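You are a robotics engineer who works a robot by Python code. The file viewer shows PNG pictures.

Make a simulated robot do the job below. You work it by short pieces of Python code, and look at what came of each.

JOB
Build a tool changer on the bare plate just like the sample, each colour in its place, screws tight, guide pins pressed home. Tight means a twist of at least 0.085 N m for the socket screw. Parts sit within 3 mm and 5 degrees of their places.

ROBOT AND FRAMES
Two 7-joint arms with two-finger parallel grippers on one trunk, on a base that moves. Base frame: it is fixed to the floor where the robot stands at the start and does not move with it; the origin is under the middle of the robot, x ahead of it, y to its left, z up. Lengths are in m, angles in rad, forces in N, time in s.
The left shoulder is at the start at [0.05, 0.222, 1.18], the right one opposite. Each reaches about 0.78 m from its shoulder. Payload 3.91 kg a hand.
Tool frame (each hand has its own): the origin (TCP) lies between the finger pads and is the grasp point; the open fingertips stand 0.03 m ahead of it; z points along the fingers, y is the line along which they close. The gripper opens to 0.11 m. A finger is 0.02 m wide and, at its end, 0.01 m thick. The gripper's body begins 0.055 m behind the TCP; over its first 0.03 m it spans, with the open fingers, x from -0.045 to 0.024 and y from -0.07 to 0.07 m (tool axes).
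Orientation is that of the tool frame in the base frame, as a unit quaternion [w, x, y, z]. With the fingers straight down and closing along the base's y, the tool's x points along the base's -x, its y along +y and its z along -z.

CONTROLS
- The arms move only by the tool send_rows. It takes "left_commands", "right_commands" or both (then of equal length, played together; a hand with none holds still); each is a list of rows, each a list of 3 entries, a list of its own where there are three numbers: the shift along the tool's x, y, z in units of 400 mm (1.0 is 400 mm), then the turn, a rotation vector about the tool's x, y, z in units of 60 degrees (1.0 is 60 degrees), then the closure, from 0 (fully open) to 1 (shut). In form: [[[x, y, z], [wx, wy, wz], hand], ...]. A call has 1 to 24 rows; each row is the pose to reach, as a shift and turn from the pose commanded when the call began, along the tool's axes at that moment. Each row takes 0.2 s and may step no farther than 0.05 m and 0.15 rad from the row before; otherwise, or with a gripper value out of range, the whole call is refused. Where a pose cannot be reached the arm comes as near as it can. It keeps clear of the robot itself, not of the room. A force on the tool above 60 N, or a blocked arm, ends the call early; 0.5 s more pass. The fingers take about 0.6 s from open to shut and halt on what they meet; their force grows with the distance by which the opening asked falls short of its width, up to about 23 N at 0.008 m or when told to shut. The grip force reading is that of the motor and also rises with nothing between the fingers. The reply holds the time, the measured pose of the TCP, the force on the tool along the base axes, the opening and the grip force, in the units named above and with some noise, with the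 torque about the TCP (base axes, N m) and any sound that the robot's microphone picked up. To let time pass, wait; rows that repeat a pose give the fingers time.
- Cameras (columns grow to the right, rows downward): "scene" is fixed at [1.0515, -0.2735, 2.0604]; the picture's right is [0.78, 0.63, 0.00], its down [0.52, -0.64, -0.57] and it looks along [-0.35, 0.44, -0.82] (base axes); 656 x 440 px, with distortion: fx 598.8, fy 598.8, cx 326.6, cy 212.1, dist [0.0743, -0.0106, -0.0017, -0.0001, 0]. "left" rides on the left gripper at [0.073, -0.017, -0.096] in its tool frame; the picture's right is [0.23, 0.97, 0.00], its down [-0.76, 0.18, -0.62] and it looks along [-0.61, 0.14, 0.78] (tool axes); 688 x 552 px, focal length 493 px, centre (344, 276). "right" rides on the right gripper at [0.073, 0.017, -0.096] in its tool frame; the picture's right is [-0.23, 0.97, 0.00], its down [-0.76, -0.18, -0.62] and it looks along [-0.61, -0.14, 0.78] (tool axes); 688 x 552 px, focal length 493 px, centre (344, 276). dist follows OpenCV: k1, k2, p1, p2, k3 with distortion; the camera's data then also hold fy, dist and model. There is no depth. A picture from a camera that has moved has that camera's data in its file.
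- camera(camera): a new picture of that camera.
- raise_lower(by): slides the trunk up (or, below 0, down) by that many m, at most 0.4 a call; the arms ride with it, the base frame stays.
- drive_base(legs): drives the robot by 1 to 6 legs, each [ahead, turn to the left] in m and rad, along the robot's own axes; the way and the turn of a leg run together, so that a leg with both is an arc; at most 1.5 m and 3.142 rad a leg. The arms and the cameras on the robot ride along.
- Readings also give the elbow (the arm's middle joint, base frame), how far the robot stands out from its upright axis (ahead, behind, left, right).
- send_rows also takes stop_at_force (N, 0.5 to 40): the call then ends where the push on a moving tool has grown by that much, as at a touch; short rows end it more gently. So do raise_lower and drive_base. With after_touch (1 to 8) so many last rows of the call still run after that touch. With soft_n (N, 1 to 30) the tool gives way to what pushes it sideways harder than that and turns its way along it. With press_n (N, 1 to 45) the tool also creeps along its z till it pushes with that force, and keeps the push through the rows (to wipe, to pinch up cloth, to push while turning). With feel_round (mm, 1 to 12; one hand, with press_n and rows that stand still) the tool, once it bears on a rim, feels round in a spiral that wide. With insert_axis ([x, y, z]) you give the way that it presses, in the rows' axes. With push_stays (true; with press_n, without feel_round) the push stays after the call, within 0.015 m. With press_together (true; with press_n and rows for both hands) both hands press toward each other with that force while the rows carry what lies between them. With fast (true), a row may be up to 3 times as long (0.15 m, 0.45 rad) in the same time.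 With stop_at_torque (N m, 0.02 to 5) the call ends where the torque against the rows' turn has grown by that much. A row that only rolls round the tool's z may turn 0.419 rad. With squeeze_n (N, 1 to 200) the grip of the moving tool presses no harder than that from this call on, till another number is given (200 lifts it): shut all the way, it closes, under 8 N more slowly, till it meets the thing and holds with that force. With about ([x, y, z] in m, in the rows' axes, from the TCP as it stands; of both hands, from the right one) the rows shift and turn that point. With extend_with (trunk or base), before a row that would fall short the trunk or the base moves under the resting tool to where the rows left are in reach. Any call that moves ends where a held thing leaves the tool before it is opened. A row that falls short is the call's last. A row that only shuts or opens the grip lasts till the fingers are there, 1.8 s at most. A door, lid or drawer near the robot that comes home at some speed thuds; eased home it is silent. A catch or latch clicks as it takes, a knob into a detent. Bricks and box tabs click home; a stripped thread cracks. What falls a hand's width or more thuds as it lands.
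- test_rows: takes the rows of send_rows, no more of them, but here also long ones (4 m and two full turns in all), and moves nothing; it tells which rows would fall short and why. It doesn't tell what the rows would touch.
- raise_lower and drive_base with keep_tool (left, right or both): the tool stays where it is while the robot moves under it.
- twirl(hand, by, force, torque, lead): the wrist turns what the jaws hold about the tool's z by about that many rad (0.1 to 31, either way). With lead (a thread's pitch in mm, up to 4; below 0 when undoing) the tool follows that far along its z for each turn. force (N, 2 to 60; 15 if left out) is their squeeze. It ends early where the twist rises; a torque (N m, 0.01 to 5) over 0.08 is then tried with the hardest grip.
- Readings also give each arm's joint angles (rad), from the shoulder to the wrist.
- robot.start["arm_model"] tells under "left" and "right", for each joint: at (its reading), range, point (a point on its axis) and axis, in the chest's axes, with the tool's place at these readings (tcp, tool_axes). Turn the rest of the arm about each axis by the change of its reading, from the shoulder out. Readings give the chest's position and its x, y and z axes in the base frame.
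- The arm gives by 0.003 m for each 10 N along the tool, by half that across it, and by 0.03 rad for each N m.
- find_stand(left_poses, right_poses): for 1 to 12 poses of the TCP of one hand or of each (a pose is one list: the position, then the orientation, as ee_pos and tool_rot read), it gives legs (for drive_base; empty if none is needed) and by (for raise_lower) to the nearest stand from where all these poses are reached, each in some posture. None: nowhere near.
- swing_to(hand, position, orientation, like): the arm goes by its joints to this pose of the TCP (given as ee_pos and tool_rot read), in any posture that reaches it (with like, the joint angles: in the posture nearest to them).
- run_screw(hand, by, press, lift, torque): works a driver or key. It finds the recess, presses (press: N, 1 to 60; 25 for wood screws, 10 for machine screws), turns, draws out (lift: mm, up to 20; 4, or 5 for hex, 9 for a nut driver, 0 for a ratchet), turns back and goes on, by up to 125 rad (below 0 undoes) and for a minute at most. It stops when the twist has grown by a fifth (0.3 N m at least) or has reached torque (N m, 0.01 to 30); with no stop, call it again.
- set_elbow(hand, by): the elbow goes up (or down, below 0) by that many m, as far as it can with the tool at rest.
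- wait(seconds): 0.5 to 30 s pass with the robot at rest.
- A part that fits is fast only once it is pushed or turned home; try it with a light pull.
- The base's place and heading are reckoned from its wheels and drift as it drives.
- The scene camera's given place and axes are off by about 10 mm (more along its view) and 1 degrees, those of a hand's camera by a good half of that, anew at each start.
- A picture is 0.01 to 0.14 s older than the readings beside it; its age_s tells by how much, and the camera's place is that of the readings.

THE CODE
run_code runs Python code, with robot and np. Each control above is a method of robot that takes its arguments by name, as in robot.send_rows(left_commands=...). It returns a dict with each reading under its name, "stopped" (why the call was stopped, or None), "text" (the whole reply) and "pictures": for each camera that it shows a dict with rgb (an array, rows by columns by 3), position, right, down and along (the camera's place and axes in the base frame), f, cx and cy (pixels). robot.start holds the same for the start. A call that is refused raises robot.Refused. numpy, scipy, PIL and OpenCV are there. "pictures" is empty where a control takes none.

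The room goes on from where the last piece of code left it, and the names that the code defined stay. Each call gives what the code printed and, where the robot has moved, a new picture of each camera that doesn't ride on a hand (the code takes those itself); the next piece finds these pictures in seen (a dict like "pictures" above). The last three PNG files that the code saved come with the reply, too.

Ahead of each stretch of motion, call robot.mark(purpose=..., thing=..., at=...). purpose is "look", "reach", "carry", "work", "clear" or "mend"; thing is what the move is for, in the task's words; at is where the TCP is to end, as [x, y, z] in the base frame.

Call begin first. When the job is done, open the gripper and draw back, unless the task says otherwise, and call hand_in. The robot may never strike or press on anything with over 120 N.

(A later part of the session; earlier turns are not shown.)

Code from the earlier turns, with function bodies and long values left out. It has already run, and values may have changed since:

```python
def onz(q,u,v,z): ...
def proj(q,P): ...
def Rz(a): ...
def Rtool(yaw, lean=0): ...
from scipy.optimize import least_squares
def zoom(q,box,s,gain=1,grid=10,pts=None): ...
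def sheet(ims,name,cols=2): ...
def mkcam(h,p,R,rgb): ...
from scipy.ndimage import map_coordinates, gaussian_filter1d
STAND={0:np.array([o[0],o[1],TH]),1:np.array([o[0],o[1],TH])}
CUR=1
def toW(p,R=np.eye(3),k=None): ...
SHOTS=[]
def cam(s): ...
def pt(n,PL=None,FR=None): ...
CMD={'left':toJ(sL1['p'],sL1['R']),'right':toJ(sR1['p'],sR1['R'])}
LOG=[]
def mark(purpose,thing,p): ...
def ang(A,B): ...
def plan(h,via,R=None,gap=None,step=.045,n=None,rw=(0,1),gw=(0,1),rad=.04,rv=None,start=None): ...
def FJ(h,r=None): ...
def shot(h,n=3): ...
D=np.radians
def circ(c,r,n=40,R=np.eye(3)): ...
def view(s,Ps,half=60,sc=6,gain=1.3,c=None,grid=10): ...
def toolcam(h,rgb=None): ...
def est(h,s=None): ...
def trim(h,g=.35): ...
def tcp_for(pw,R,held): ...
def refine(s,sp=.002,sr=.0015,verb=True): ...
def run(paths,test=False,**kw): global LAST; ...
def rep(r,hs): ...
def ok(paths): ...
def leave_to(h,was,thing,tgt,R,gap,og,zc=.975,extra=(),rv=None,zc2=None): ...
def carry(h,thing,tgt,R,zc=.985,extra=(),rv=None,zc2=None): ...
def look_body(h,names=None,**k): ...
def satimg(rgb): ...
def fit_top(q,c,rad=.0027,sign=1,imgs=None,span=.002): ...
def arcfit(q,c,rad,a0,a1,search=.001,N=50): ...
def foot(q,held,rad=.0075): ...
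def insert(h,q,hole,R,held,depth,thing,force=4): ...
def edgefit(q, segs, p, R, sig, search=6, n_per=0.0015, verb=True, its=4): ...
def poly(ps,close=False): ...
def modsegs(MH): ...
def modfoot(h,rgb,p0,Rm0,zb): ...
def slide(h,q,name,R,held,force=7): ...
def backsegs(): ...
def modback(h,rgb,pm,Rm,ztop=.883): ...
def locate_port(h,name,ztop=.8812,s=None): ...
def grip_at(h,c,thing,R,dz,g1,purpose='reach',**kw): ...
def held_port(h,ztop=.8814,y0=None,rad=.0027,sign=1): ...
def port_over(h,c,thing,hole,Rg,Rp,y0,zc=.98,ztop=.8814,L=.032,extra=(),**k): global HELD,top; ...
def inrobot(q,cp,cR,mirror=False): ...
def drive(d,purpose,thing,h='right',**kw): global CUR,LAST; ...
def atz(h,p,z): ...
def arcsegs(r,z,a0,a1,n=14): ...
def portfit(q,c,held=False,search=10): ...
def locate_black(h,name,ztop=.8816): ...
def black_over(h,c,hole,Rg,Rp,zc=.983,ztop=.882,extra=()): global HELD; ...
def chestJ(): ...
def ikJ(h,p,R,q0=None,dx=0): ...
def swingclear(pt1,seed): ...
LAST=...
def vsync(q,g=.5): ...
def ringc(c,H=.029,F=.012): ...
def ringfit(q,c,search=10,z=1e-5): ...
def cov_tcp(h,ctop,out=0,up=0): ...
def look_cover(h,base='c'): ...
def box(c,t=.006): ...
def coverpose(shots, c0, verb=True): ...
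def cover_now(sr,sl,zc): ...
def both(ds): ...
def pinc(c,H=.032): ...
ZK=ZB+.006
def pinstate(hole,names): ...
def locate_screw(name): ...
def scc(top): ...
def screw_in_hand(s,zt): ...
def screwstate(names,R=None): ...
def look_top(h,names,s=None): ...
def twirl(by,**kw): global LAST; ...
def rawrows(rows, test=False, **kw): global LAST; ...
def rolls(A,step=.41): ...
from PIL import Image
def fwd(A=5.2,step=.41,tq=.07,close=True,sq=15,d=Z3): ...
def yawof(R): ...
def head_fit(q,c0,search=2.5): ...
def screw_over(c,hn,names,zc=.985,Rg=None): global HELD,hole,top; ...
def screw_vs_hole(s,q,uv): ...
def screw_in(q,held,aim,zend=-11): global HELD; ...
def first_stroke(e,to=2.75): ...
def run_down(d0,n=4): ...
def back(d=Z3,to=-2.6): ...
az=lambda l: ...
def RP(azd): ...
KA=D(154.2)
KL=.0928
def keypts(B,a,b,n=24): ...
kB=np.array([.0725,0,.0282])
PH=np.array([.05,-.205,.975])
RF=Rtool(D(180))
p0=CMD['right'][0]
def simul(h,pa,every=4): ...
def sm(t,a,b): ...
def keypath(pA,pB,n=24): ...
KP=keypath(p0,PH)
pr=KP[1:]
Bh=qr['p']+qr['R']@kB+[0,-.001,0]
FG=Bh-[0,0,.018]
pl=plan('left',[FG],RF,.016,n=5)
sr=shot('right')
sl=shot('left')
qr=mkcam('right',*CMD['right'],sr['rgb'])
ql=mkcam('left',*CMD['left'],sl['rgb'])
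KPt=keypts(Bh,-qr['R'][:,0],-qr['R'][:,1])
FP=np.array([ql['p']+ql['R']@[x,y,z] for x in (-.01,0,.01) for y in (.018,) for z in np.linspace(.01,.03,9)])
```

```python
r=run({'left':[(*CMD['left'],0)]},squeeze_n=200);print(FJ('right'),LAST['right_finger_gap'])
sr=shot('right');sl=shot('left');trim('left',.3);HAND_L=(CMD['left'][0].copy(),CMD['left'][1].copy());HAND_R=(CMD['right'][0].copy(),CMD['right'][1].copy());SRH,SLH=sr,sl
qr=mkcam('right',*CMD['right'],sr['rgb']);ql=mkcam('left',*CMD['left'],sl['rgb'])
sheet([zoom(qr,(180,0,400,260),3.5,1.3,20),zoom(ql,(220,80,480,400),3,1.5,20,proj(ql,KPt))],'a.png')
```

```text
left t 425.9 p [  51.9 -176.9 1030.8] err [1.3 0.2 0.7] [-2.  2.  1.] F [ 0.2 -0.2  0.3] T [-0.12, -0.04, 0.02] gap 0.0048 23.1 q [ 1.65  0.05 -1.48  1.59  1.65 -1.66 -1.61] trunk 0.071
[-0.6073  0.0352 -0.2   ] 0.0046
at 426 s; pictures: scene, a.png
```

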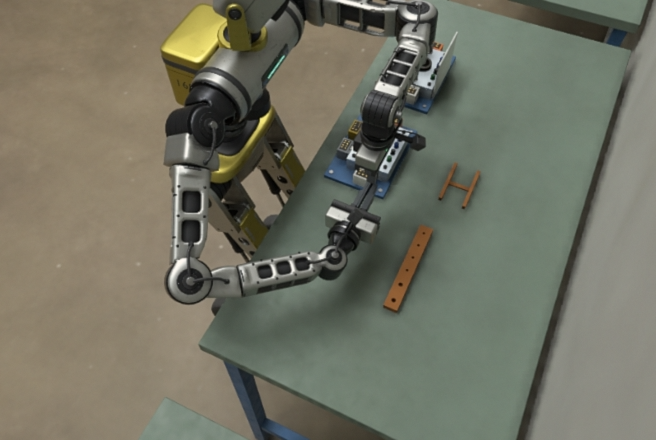

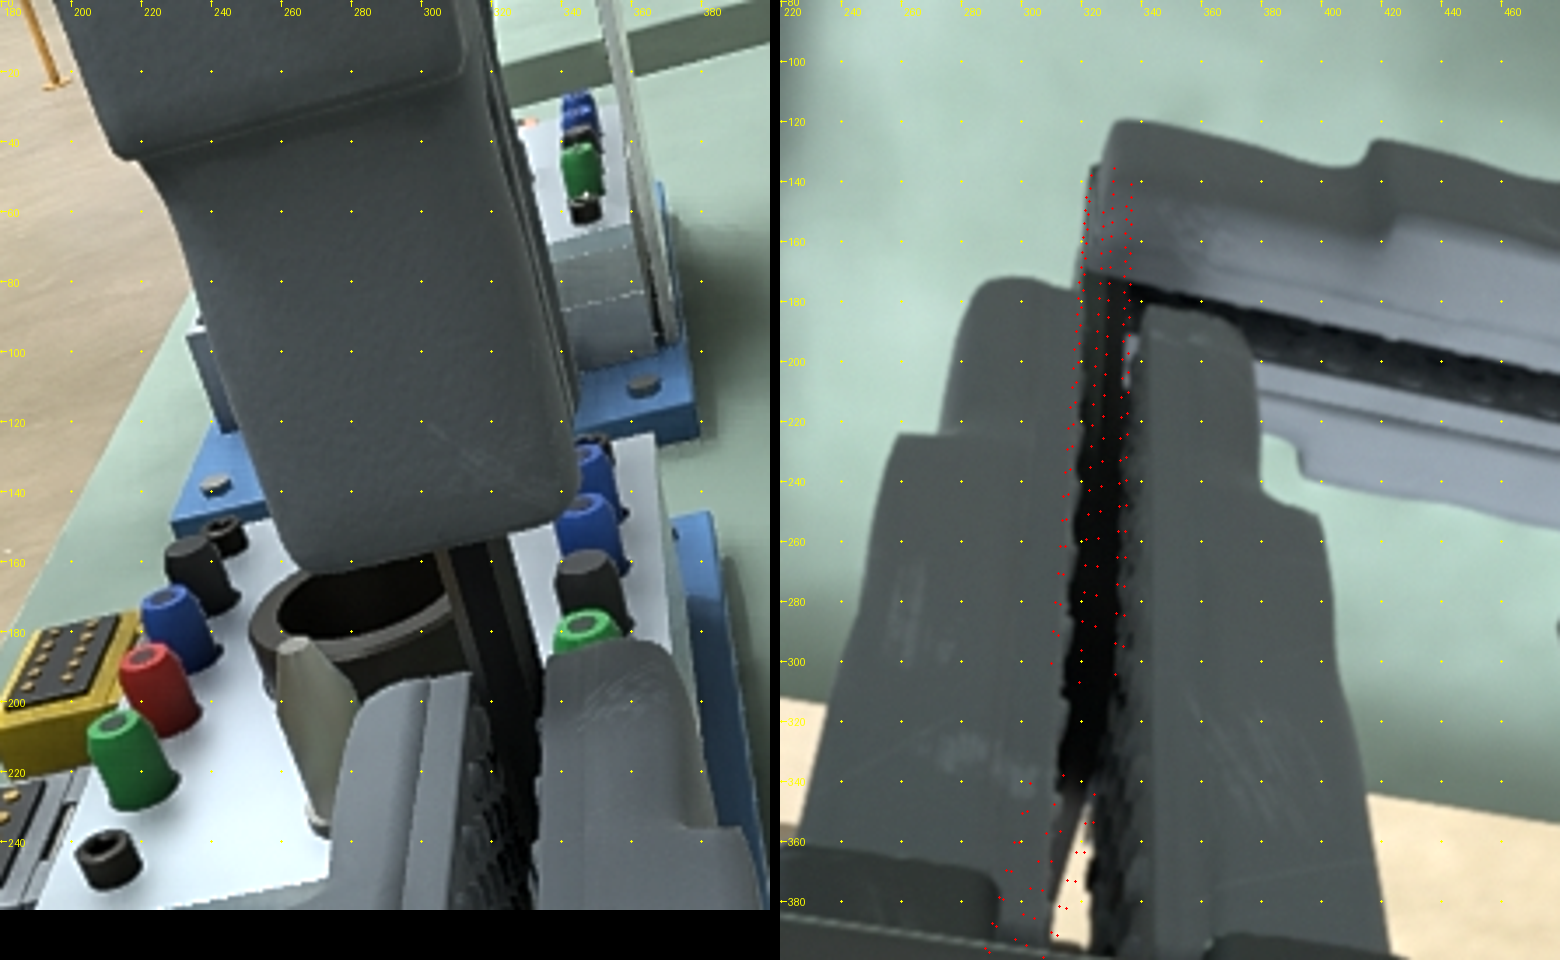

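```python
p0,R0=CMD['right'];PW=p0+[0,-.05,-.005]
pa=[(p0,R0,.012)]+plan('right',[PW],R0,.026,n=4,start=(p0,R0,.012));mark('clear','hex key',PW);r=run({'right':pa})
sr=shot('right',6);sl=shot('left',6);trim('right',.5);trim('left',.3);print(LAST['left_finger_gap'])
qr=mkcam('right',*CMD['right'],sr['rgb']);ql=mkcam('left',*CMD['left'],sl['rgb'])
TIP=np.array([0,0,KL-.018+.0008]);TIP=HAND_L[1].T@(Bh-[0,0,KL]-HAND_L[0]);print(TIP)
def tippts(q,T=None):
    T=TIP if T is None else T;return np.vstack([circ(T-[0,0,z],.00289,6) for z in (0,.005,.01,.02,.03,.04)])@q['R'].T+q['p']
sheet([view(qr,[tippts(ql)],70,6,1.4),view(ql,[tippts(ql)],45,9,1.5)],'a.png');Image.fromarray(qr['rgb']).resize((1032,828)).save('b.png')
```

```text
right t 427.6 p [  51.1 -253.9  969.6] err [ 0.8  0.8 -0.3] [ 2.  2. -2.] F [ 0.1 -0.3 -0.6] T [0.01, -0.03, -0.03] gap 0.0256 0.0 q [ 0.58  1.12 -1.02  1.8  -0.27  0.96 -1.9 ] trunk 0.071
0.0048
[-0.0002  0.0004  0.0761]
at 428 s; pictures: scene, a.png, b.png
```

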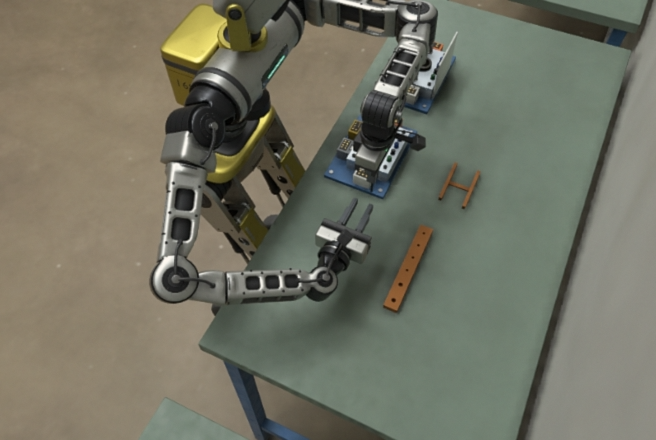

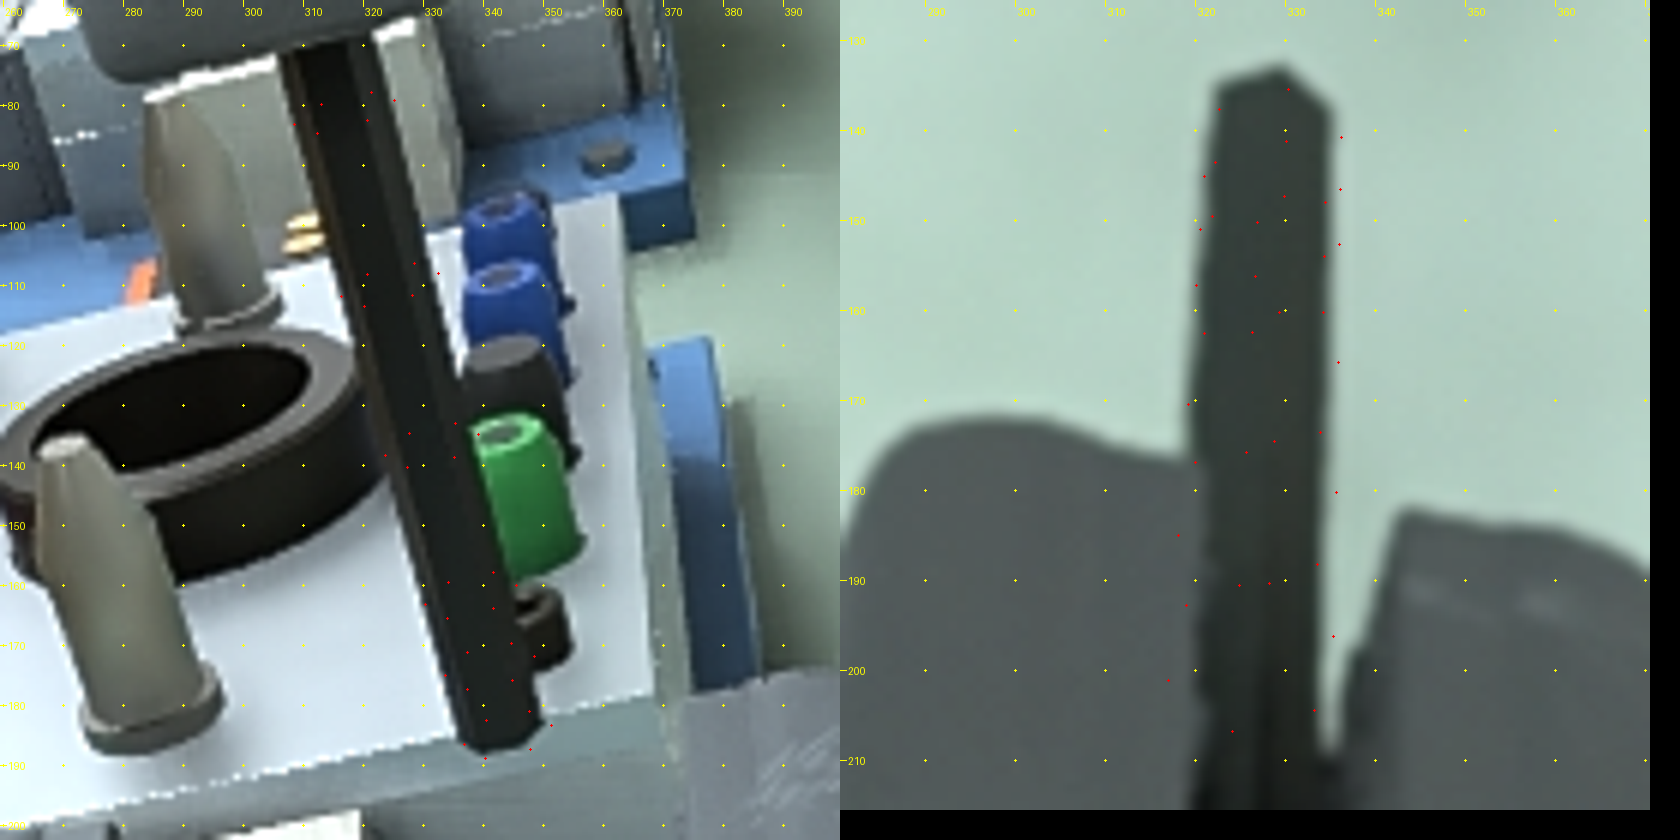

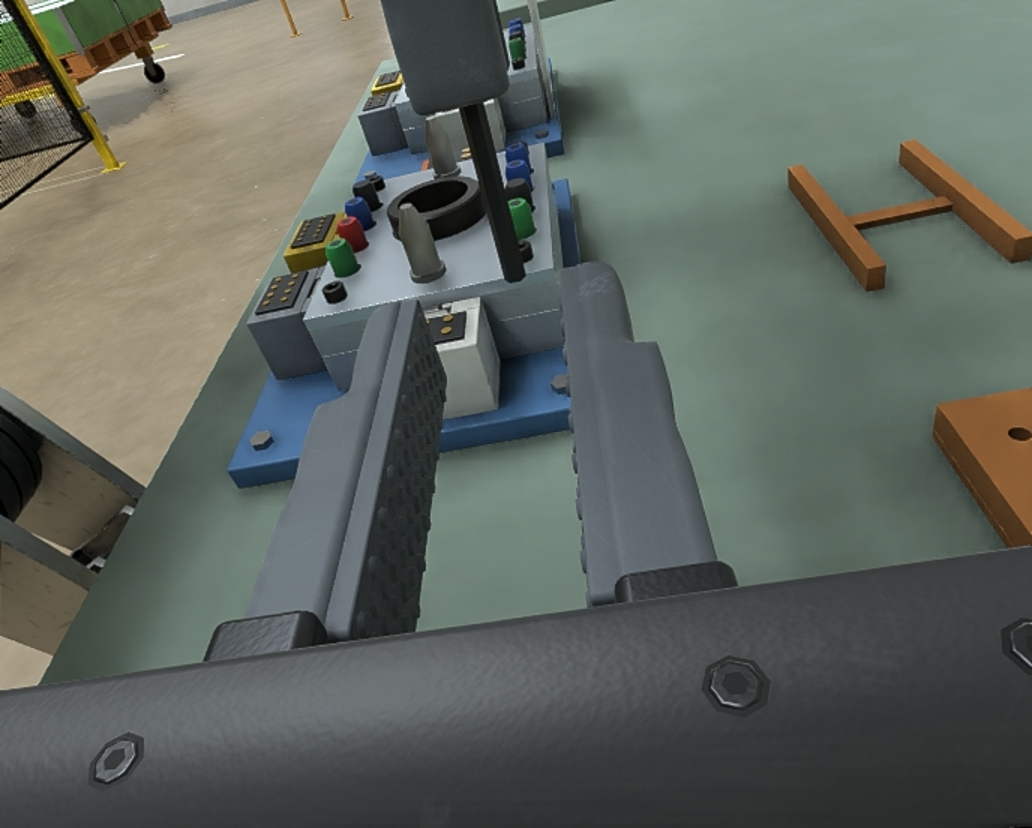

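```python
tmin={'sfl':275,'snl':321,'snr':367,'sfr':412}
HEAD={n:np.r_[pt('b:'+n)[:2],ZK+.006] for n in tmin}
for n in tmin:
    for s in SHOTS:
        if s['k']==CUR and s['r']['time']>=tmin[n]:
            q=cam(s);u,v=proj(q,HEAD[n])[0];d=q['position']-HEAD[n]
            if 10<u<678 and 10<v<400: print(n,s['i'],s['h'],s['r']['time'],round(u),round(v),round(np.linalg.norm(d),3),round(np.degrees(np.arccos(d[2]/np.linalg.norm(d)))))
```

```text
sfl 116 right 282.8 544 286 0.192 45
sfl 117 right 284.1 552 295 0.189 46
sfl 118 right 286.2 548 312 0.182 48
sfl 119 right 287.9 559 318 0.18 49
sfl 120 right 290.2 12 65 0.145 35
sfl 121 right 306.1 10 108 0.152 38
sfl 122 right 321.5 11 114 0.151 38
sfl 136 right 424.0 348 127 0.387 68
sfl 138 right 425.3 349 128 0.387 68
sfl 140 right 425.9 349 128 0.387 68
sfl 142 right 427.6 346 98 0.432 71
snl 122 right 321.5 331 223 0.141 33
snl 136 right 424.0 243 151 0.402 69
snl 138 right 425.3 243 152 0.402 69
snl 140 right 425.9 244 152 0.402 69
snl 142 right 427.6 250 121 0.446 72
snr 127 right 367.1 331 223 0.142 33
snr 129 right 377.4 53 66 0.162 32
snr 130 right 379.5 13 81 0.147 36
snr 131 right 381.9 605 256 0.168 45
snr 132 right 412.7 609 263 0.169 45
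snr 136 right 424.0 209 244 0.297 61
snr 137 left 424.0 82 273 0.321 46
snr 138 right 425.3 210 245 0.297 61
snr 139 left 425.3 75 219 0.293 42
snr 140 right 425.9 210 245 0.297 61
snr 141 left 425.9 75 219 0.293 42
snr 142 right 427.6 222 194 0.336 66
snr 143 left 427.6 75 221 0.293 42
sfr 132 right 412.7 333 225 0.141 33
sfr 136 right 424.0 351 215 0.276 59
sfr 137 left 424.0 66 138 0.274 36
sfr 138 right 425.3 351 216 0.276 59
sfr 139 left 425.3 55 52 0.255 31
sfr 140 right 425.9 351 216 0.276 59
sfr 141 left 425.9 55 51 0.255 31
sfr 142 right 427.6 348 166 0.318 64
sfr 143 left 427.6 55 54 0.255 31
at 428 s; pictures: none, as the robot has not moved
```

```python
def topview(q,c,half=.007,N=480,gam=.6):
    x=np.linspace(-half,half,N);X,Y=np.meshgrid(x,-x);P=np.c_[X.ravel(),Y.ravel(),0*X.ravel()]+c;uv=proj(q,P)
    g=map_coordinates(q['rgb'].astype(float).mean(2),[uv[:,1],uv[:,0]],order=3,mode='nearest').reshape(N,N)
    m=np.hypot(X,Y)<.0035;lo,hi=np.percentile(g[m],[1,97]);return Image.fromarray((np.clip((g-lo)/(hi-lo),0,1)**gam*255).astype('uint8')).convert('RGB')
from PIL import ImageDraw
ims=[]
for n,i in (('sfr',132),('snr',127),('snr',129),('snr',130),('snl',122),('sfl',120),('sfl',122),('sfl',119),('sfr',143)):
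    im=topview(cam(SHOTS[i]),HEAD[n]);ImageDraw.Draw(im).text((5,5),f'{n} {i}',fill=(255,0,0));ims.append(im)
sheet(ims,'a.png',3)
```

```text
at 428 s; pictures: a.png
```

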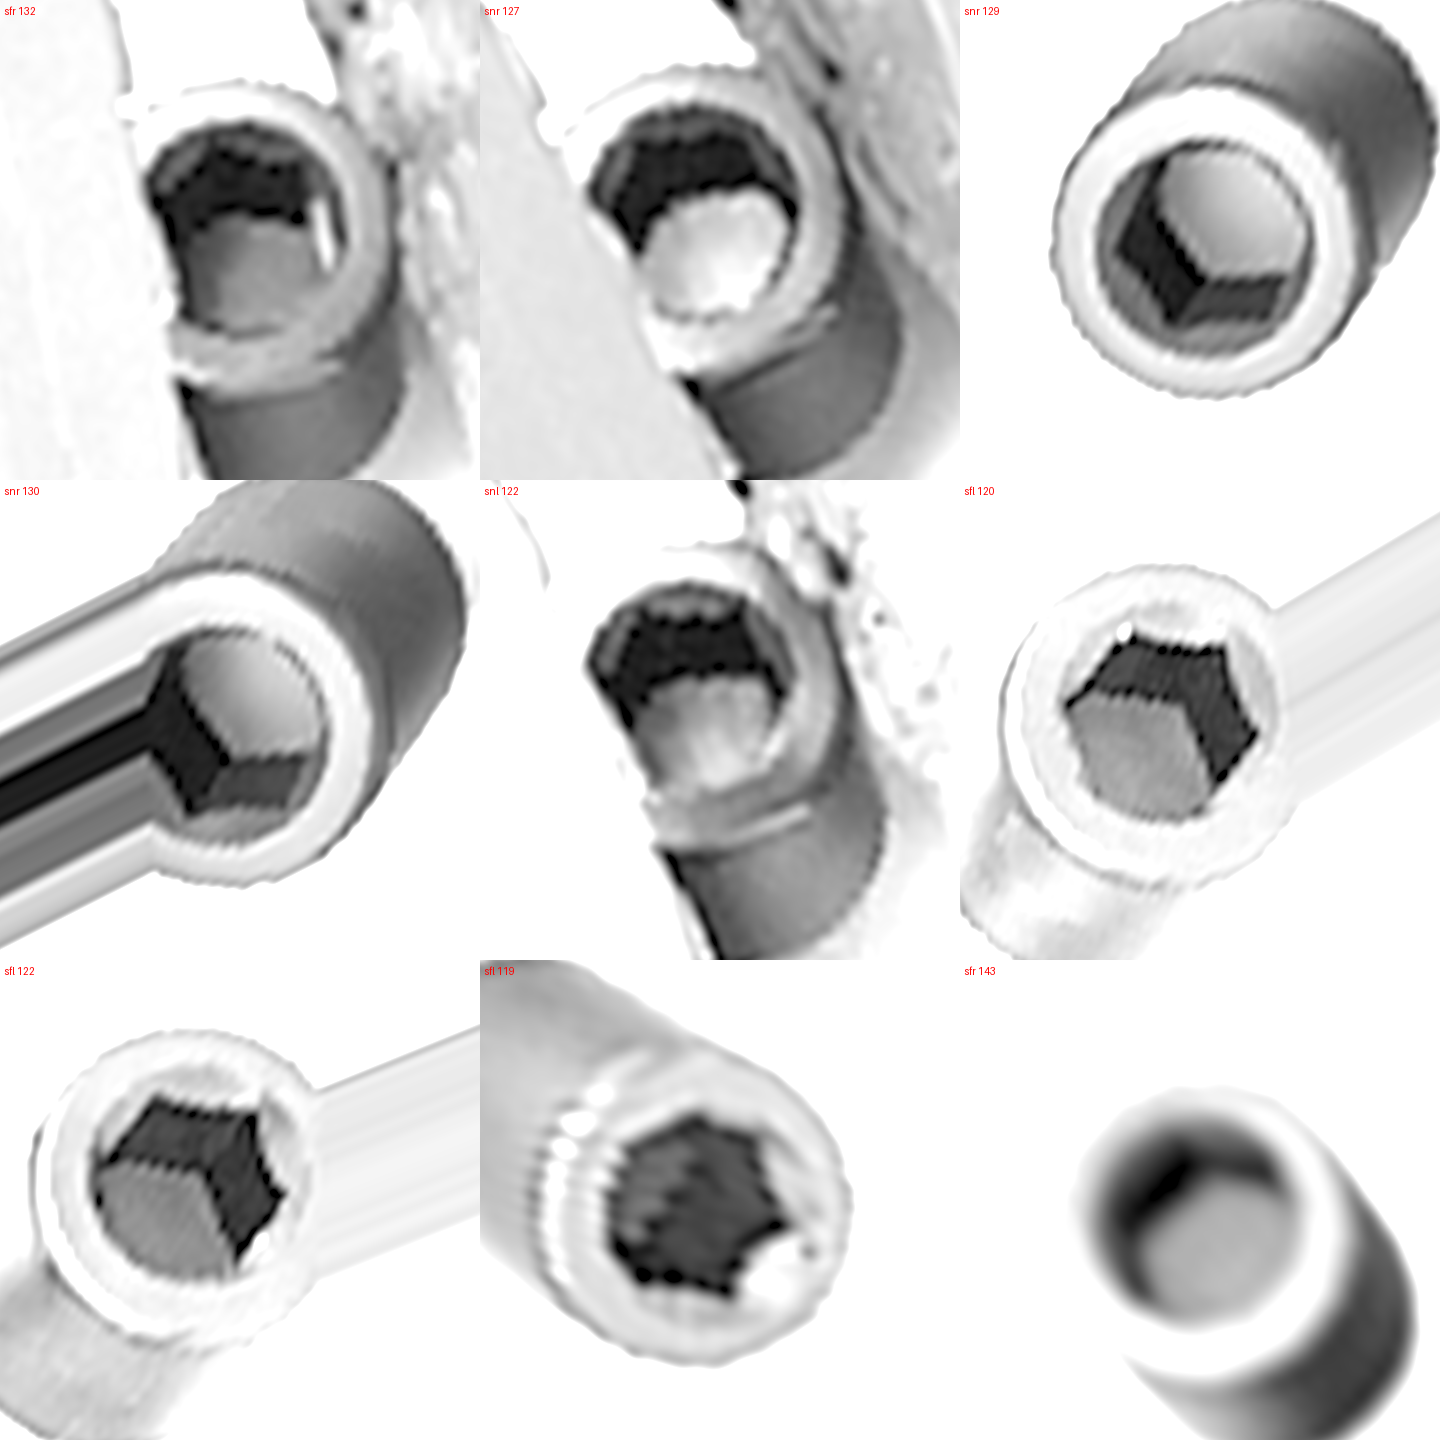

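```python
HEXA={'sfr':-17,'sfl':-7.5,'snl':3,'snr':5};TIP=np.array([.0008,.0001,.0758])
def key_over(n,yaw,via=(),h=.004,rv=None,rw=(.05,.85),purpose='carry'):
    global RKY,SCR
    RKY=Rtool(D(yaw));SCR=n;tgt=tcp_for(HEAD[n]+[0,0,h],RKY,TIP)
    pa=plan('left',[*via,tgt+[0,0,.03],tgt],RKY,rw=rw,rad=.025,rv=rv);ok({'left':pa});mark(purpose,'hex key',tgt);return run({'left':pa})
def keylook():
    global qr,ql
    sr=shot('right',8);sl=shot('left',8);trim('left',.35);trim('right',.15)
    qr=mkcam('right',*CMD['right'],sr['rgb']);ql=mkcam('left',*CMD['left'],sl['rgb'])
    P=[circ(HEAD[SCR],.0045,16),tippts(ql)[:12]]
    sheet([view(qr,P,26,15,1.5,grid=5),view(ql,P,32,12,1.5,grid=5)],'a.png');Image.fromarray(ql['rgb']).save('b.png')
r=key_over('sfr',-137);keylook()
```

```text
every row is in reach
left t 429.9 p [ 39.7 -61.2 985.1] err [-1.7  1.3 -0.9] [-5. -5.  0.] F [0.5 0.5 0. ] T [-0.01, -0.01, 0.0] gap 0.0048 23.0 q [ 1.57  0.44 -1.55  1.95  1.57 -1.59 -0.9 ] trunk 0.071
at 430 s; pictures: scene, a.png, b.png
```

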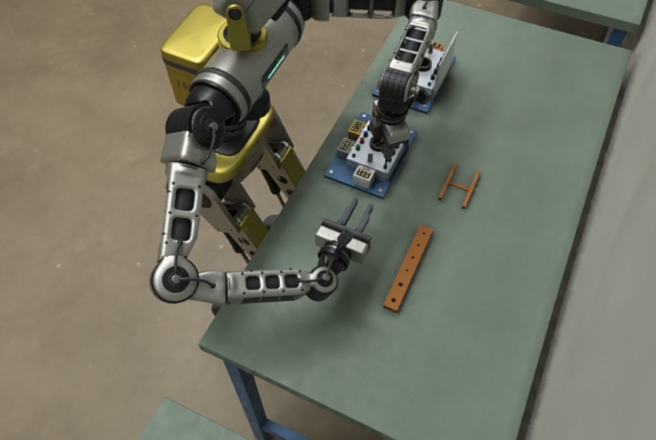

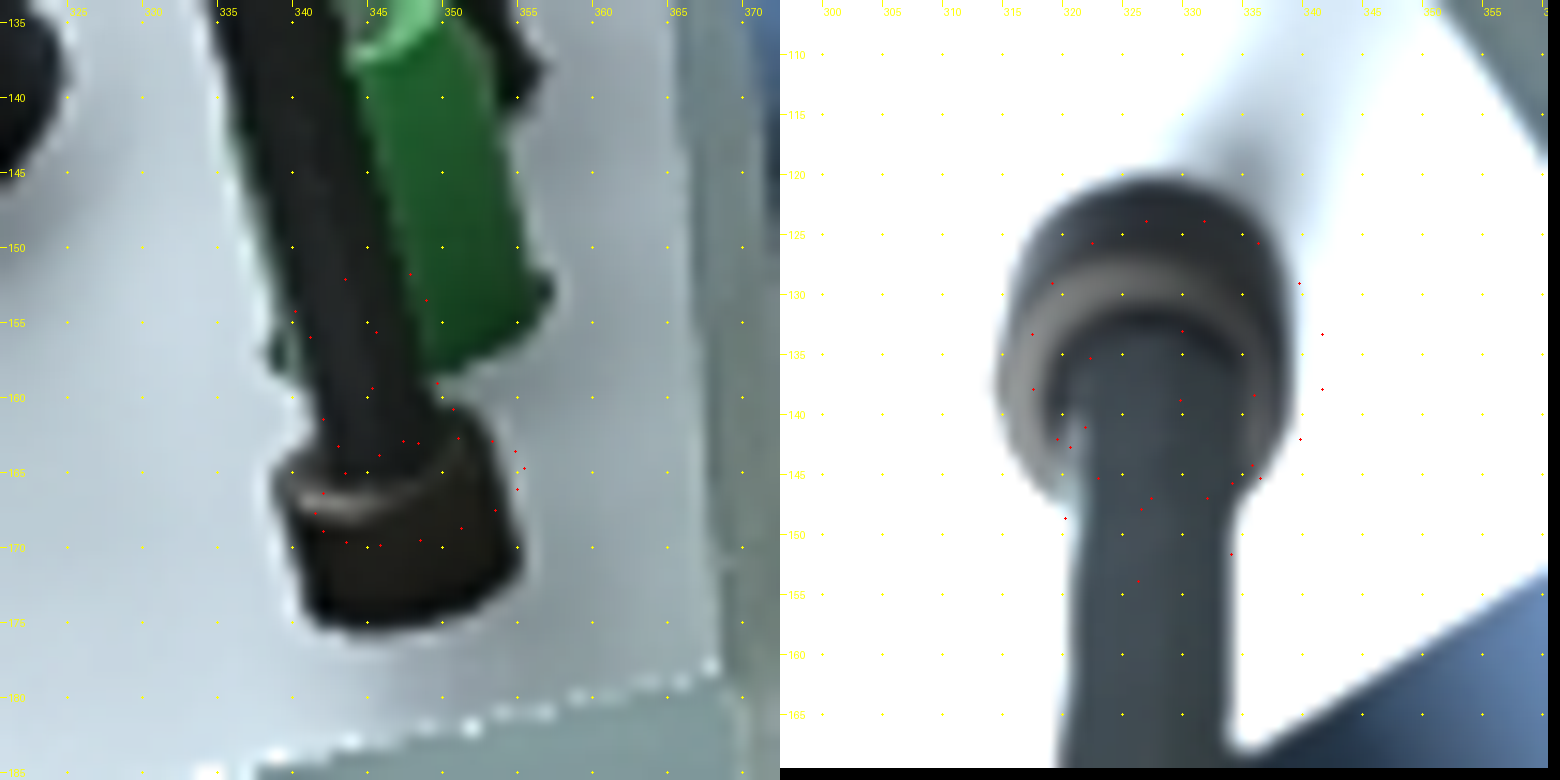

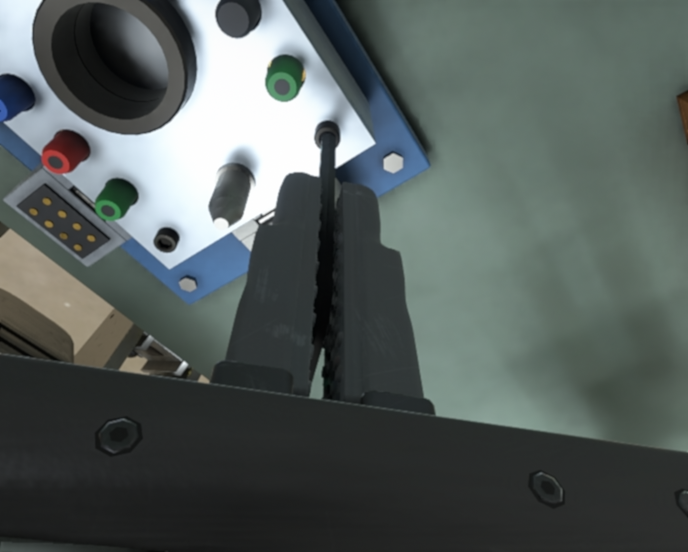

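```python
def rel(hl,tl,hr,tr):
    H=HEAD[SCR];f=lambda d:np.r_[(proj(ql,H+d)[0]-proj(ql,H)[0]-np.subtract(tl,hl))/.4,(proj(qr,H+d)[0]-proj(qr,H)[0]-np.subtract(tr,hr))/[.4,.8]]
    so=least_squares(f,np.zeros(3),x_scale=.001);print('tip-head',(so.x*1e3).round(2),so.fun.round(1));return so.x
TL=proj(toolcam('left',ql['rgb']),TIP)[0]+[-.3,-.2];print(TL)
d=rel((326.7,138.2),TL,(345.7,164.5),(345.7,162.8))
Hl=onz(ql,326.7,138.2,HEAD[SCR][2]);Hr=onz(qr,345.7,164.5,HEAD[SCR][2])
def gam(q,g=.55):
    q=dict(q);q['rgb']=((q['rgb']/255.)**g*255).astype('uint8');return q
def relshow(Hl,Hr,d):
    P=lambda H:[circ(H,.0045,16),circ(H-[0,0,.006],.005,16),circ(H+d,.00289,6,ql['R']),circ(H+d+[0,0,.008],.00289,6,ql['R'])]
    sheet([view(gam(qr),P(Hr),20,19,1.2,grid=5),view(gam(ql),P(Hl),25,15,1.2,grid=5)],'a.png')
relshow(Hl,Hr,d)
```

```text
[328.0517 140.4317]
tip-head [ 0.29 -0.5   1.38] [ 0.  -0.  -0.1 -0. ]
at 430 s; pictures: a.png
```

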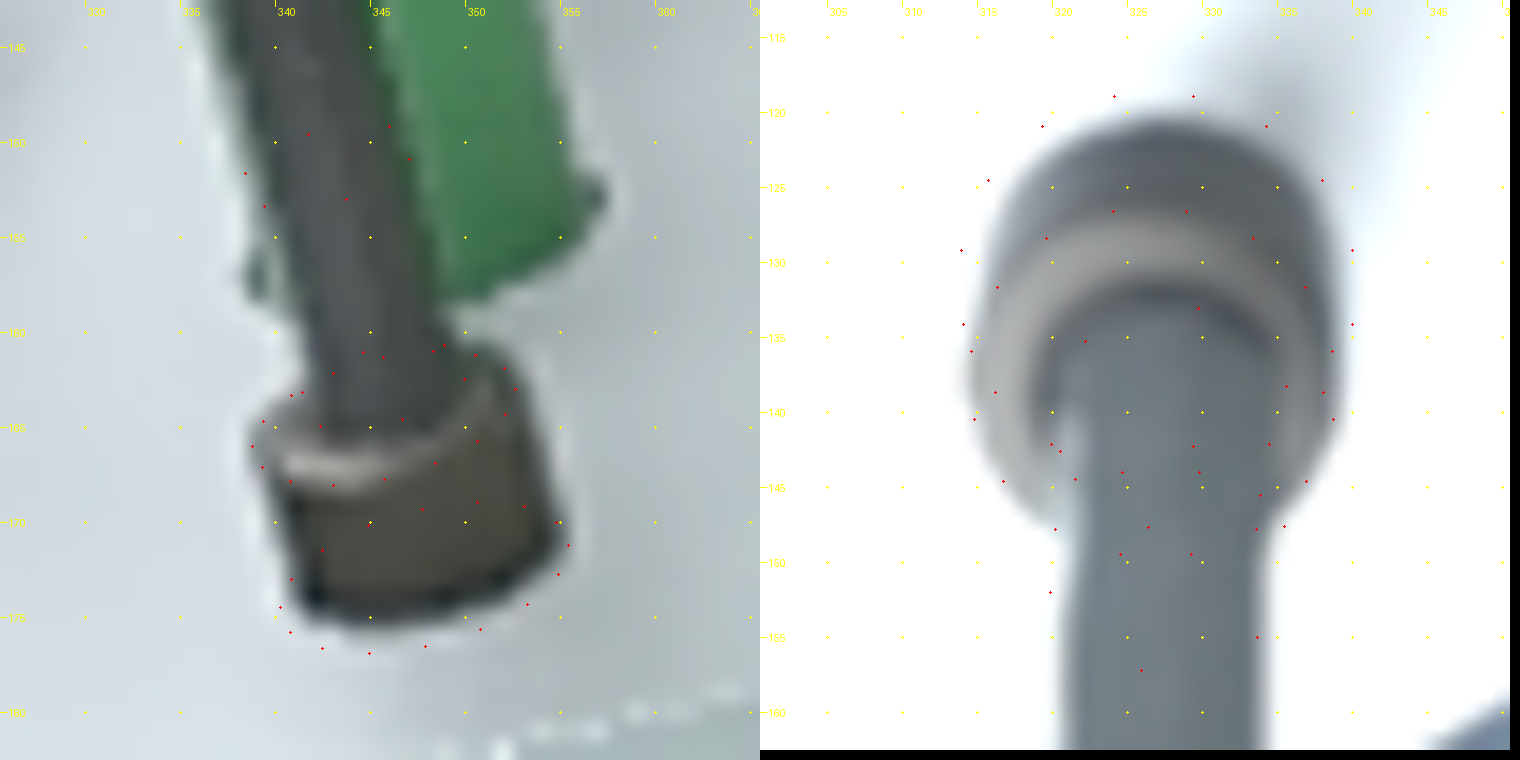

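```python
def lrows(rows,test=False,**kw):
    # rows for the left hand: (shift in J, roll about tool z)
    global LAST
    p0,R0_=CMD['left'];cm=[[(R0_.T@np.array(d,float)/.4).tolist(),[0.,0.,float(a/np.radians(60))],1.] for d,a in rows]
    if test: return robot.test_rows(left_commands=cm)['text']
    r=robot.send_rows(left_commands=cm,**kw);LAST=r;d,a=rows[-1];CMD['left']=(p0+d,R0_@Rz(a))
    LOG.append(({a:b for a,b in r.items() if a!='pictures'},{h:toW(*CMD[h]) for h in CMD},CUR));rep(r,['left'])
    if r['stopped'] or 'press_n' in kw: CMD['left']=est('left')
    return r
def key_in(dxy,depth):
    rows=[(np.r_[dxy,-z]*1e-3,0) for z in np.r_[.5,np.arange(1.6,depth+.01,1.1)]]
    mark('work','socket screw',CMD['left'][0]+rows[-1][0]);return lrows(rows,stop_at_force=3)
qr0=qr;r=key_in((-.45,.35),7.2);keylook()
```

```text
left t 431.9 p [ 41.  -60.3 982.9] err [0.7 1.8 4.3] [-1. -4.  2.] F [ 0.5 -0.5  0.8] T [0.01, -0.04, 0.01] gap 0.0048 22.8 q [ 1.56  0.45 -1.55  1.95  1.56 -1.58 -0.9 ] trunk 0.071
  stopped: stopped in row 7 (left hand): the force on the tool changed by as much as was asked; the commanded pose now lies on the row's line, as far along as the tool got []
at 432 s; pictures: scene, a.png, b.png
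```

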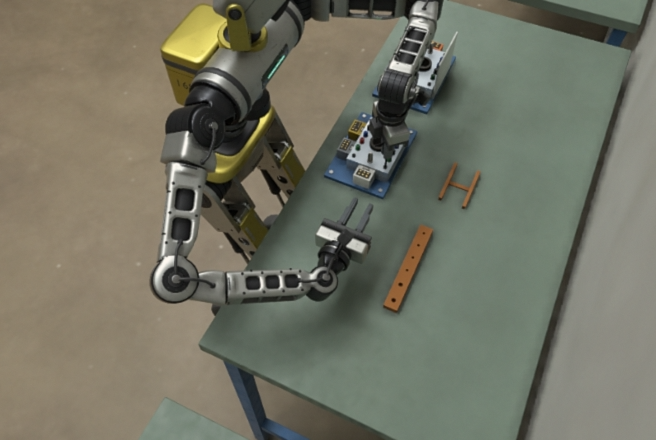

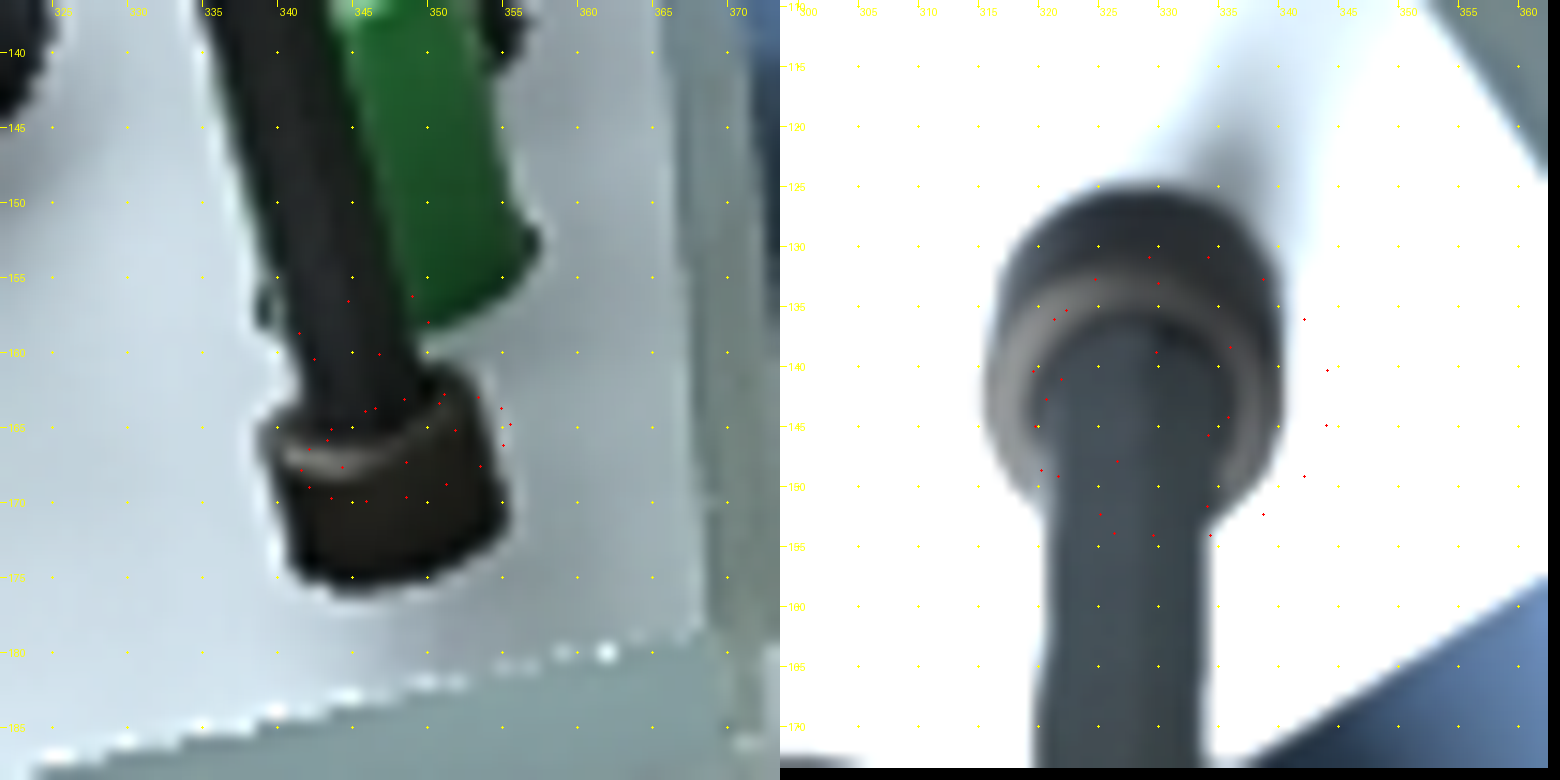

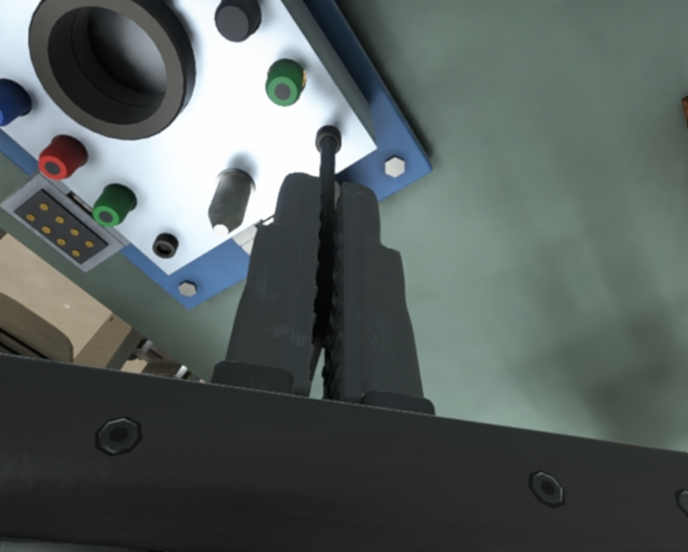

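```python
def key_turn(As,dz=0,**kw):
    R0_=CMD['left'][1];t=TIP*[1,1,0]
    rows=[(R0_@(t-Rz(a)@t)+[0,0,-dz-a/2/np.pi*.001],a) for a in As];return lrows(rows,**kw)
def tz(n=12):
    v=[robot.camera(camera='left') for i in range(n)]
    if 'left_wrist_torque' not in v[0]: print('no torque in camera reply');return
    T=np.array([x['left_wrist_torque'] for x in v]);F=np.array([x['left_ft_force'] for x in v]);j=np.array([x['left_joint angles'][6] for x in v])
    print('T',T.mean(0).round(3),T.std(0).round(3),'F',(Rz(-STAND[CUR][2])@F.mean(0)).round(1),'j7',j.mean().round(4),v[0]['time'],v[-1]['time']);return T.mean(0)[2]
tz(4)
r=key_turn(np.arange(1,25)*.05,dz=.0004,stop_at_torque=.06);tz(4);keylook()
```

```text
no torque in camera reply
left t 434.4 p [ 40.6 -61.6 983. ] err [ 0.2 -1.6  1.6] [ -6.  -3. 727.] F [ 0.4 -0.2  0.5] T [-0.01, -0.02, -0.01] gap 0.0048 22.7 q [ 1.55  0.45 -1.54  1.96  1.55 -1.59 -1.36] trunk 0.071
  stopped: stopped in row 11 (left hand): the torque grew by the amount asked; the commanded pose is now the measured one []
no torque in camera reply
at 434 s; pictures: scene, a.png, b.png
```

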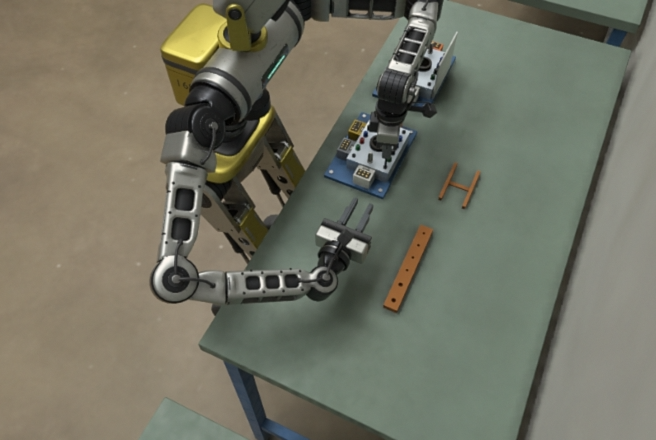

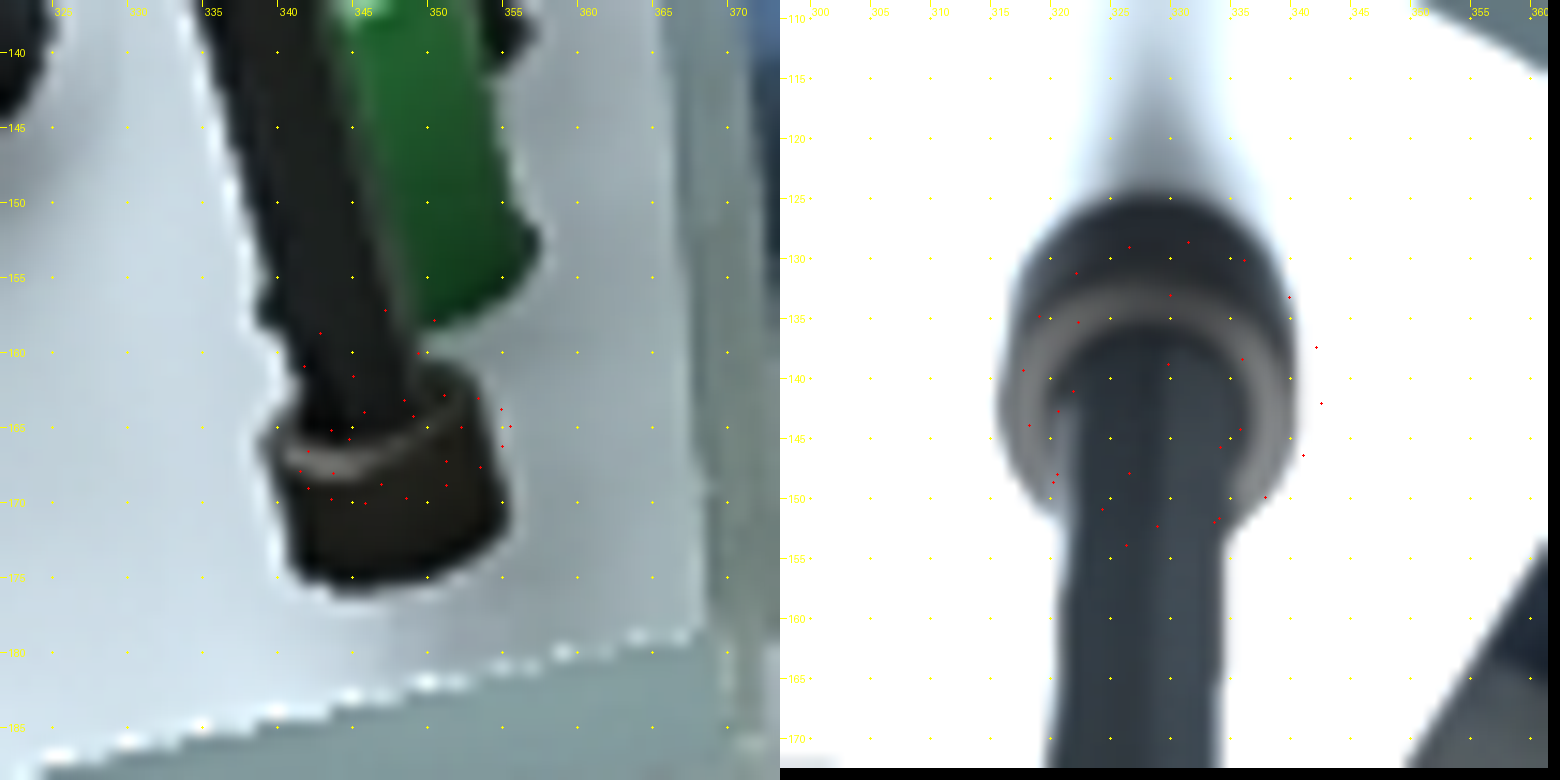

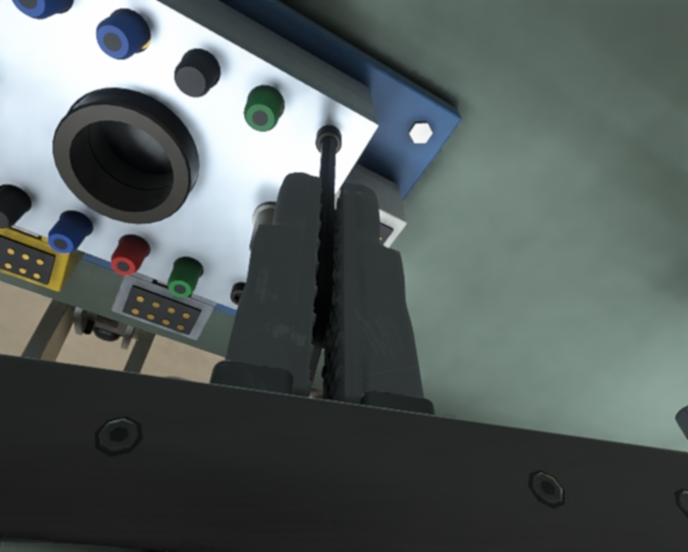

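```python
for i in range(3):
    r=key_turn([.025,.05],stop_at_torque=.16);print(r['left_joint angles'][6])
    if r['stopped'] or r['left_wrist_torque'][2]>.13: break
```

```text
left t 435.1 p [ 40.7 -61.6 983. ] err [ 0.7 -0.4  1.3] [-2.  0.  8.] F [ 0.3  0.1 -0.3] T [0.0, 0.05, 0.07] gap 0.0048 22.7 q [ 1.55  0.45 -1.54  1.96  1.56 -1.59 -1.41] trunk 0.071
-1.407
left t 435.7 p [ 40.9 -61.7 983.1] err [ 0.9 -0.5  1.4] [-2.  4.  9.] F [ 0.4 -0.8  0.3] T [0.03, 0.02, 0.15] gap 0.0048 22.7 q [ 1.55  0.45 -1.54  1.96  1.56 -1.59 -1.46] trunk 0.071
-1.461
at 436 s; pictures: scene
```

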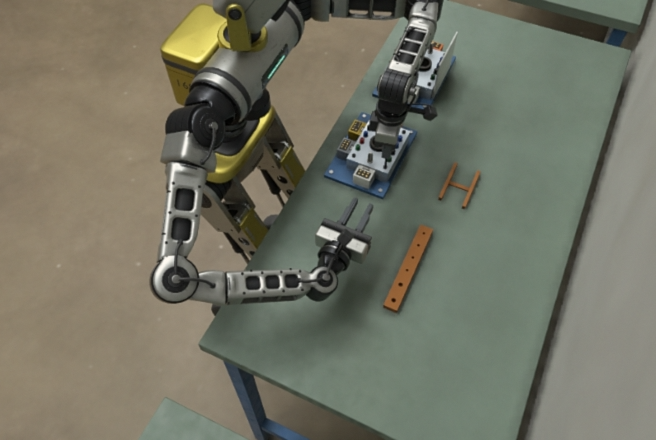

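```python
r=robot.wait(seconds=.5);LAST=r;rep(r,['left']);print([l for l in r['text'].split('\n') if 'torque' in l or 'mean' in l or 'sound' in l]);keylook()
```

```text
left t 436.2 p [ 40.9 -61.7 983. ] err [ 0.9 -0.5  1.3] [-2.  4.  7.] F [ 0.9 -0.5  0.1] T [0.0, 0.02, 0.1] gap 0.0048 22.8 q [ 1.55  0.45 -1.54  1.96  1.56 -1.59 -1.46] trunk 0.071
['left_mean force: [-0.19, -0.01, -0.12]', 'left_wrist_torque: [0.0, 0.02, 0.1]', 'right_mean force: [0.28, -0.25, 0.15]', 'right_wrist_torque: [0.0, 0.01, 0.03]']
at 436 s; pictures: scene, a.png, b.png
```

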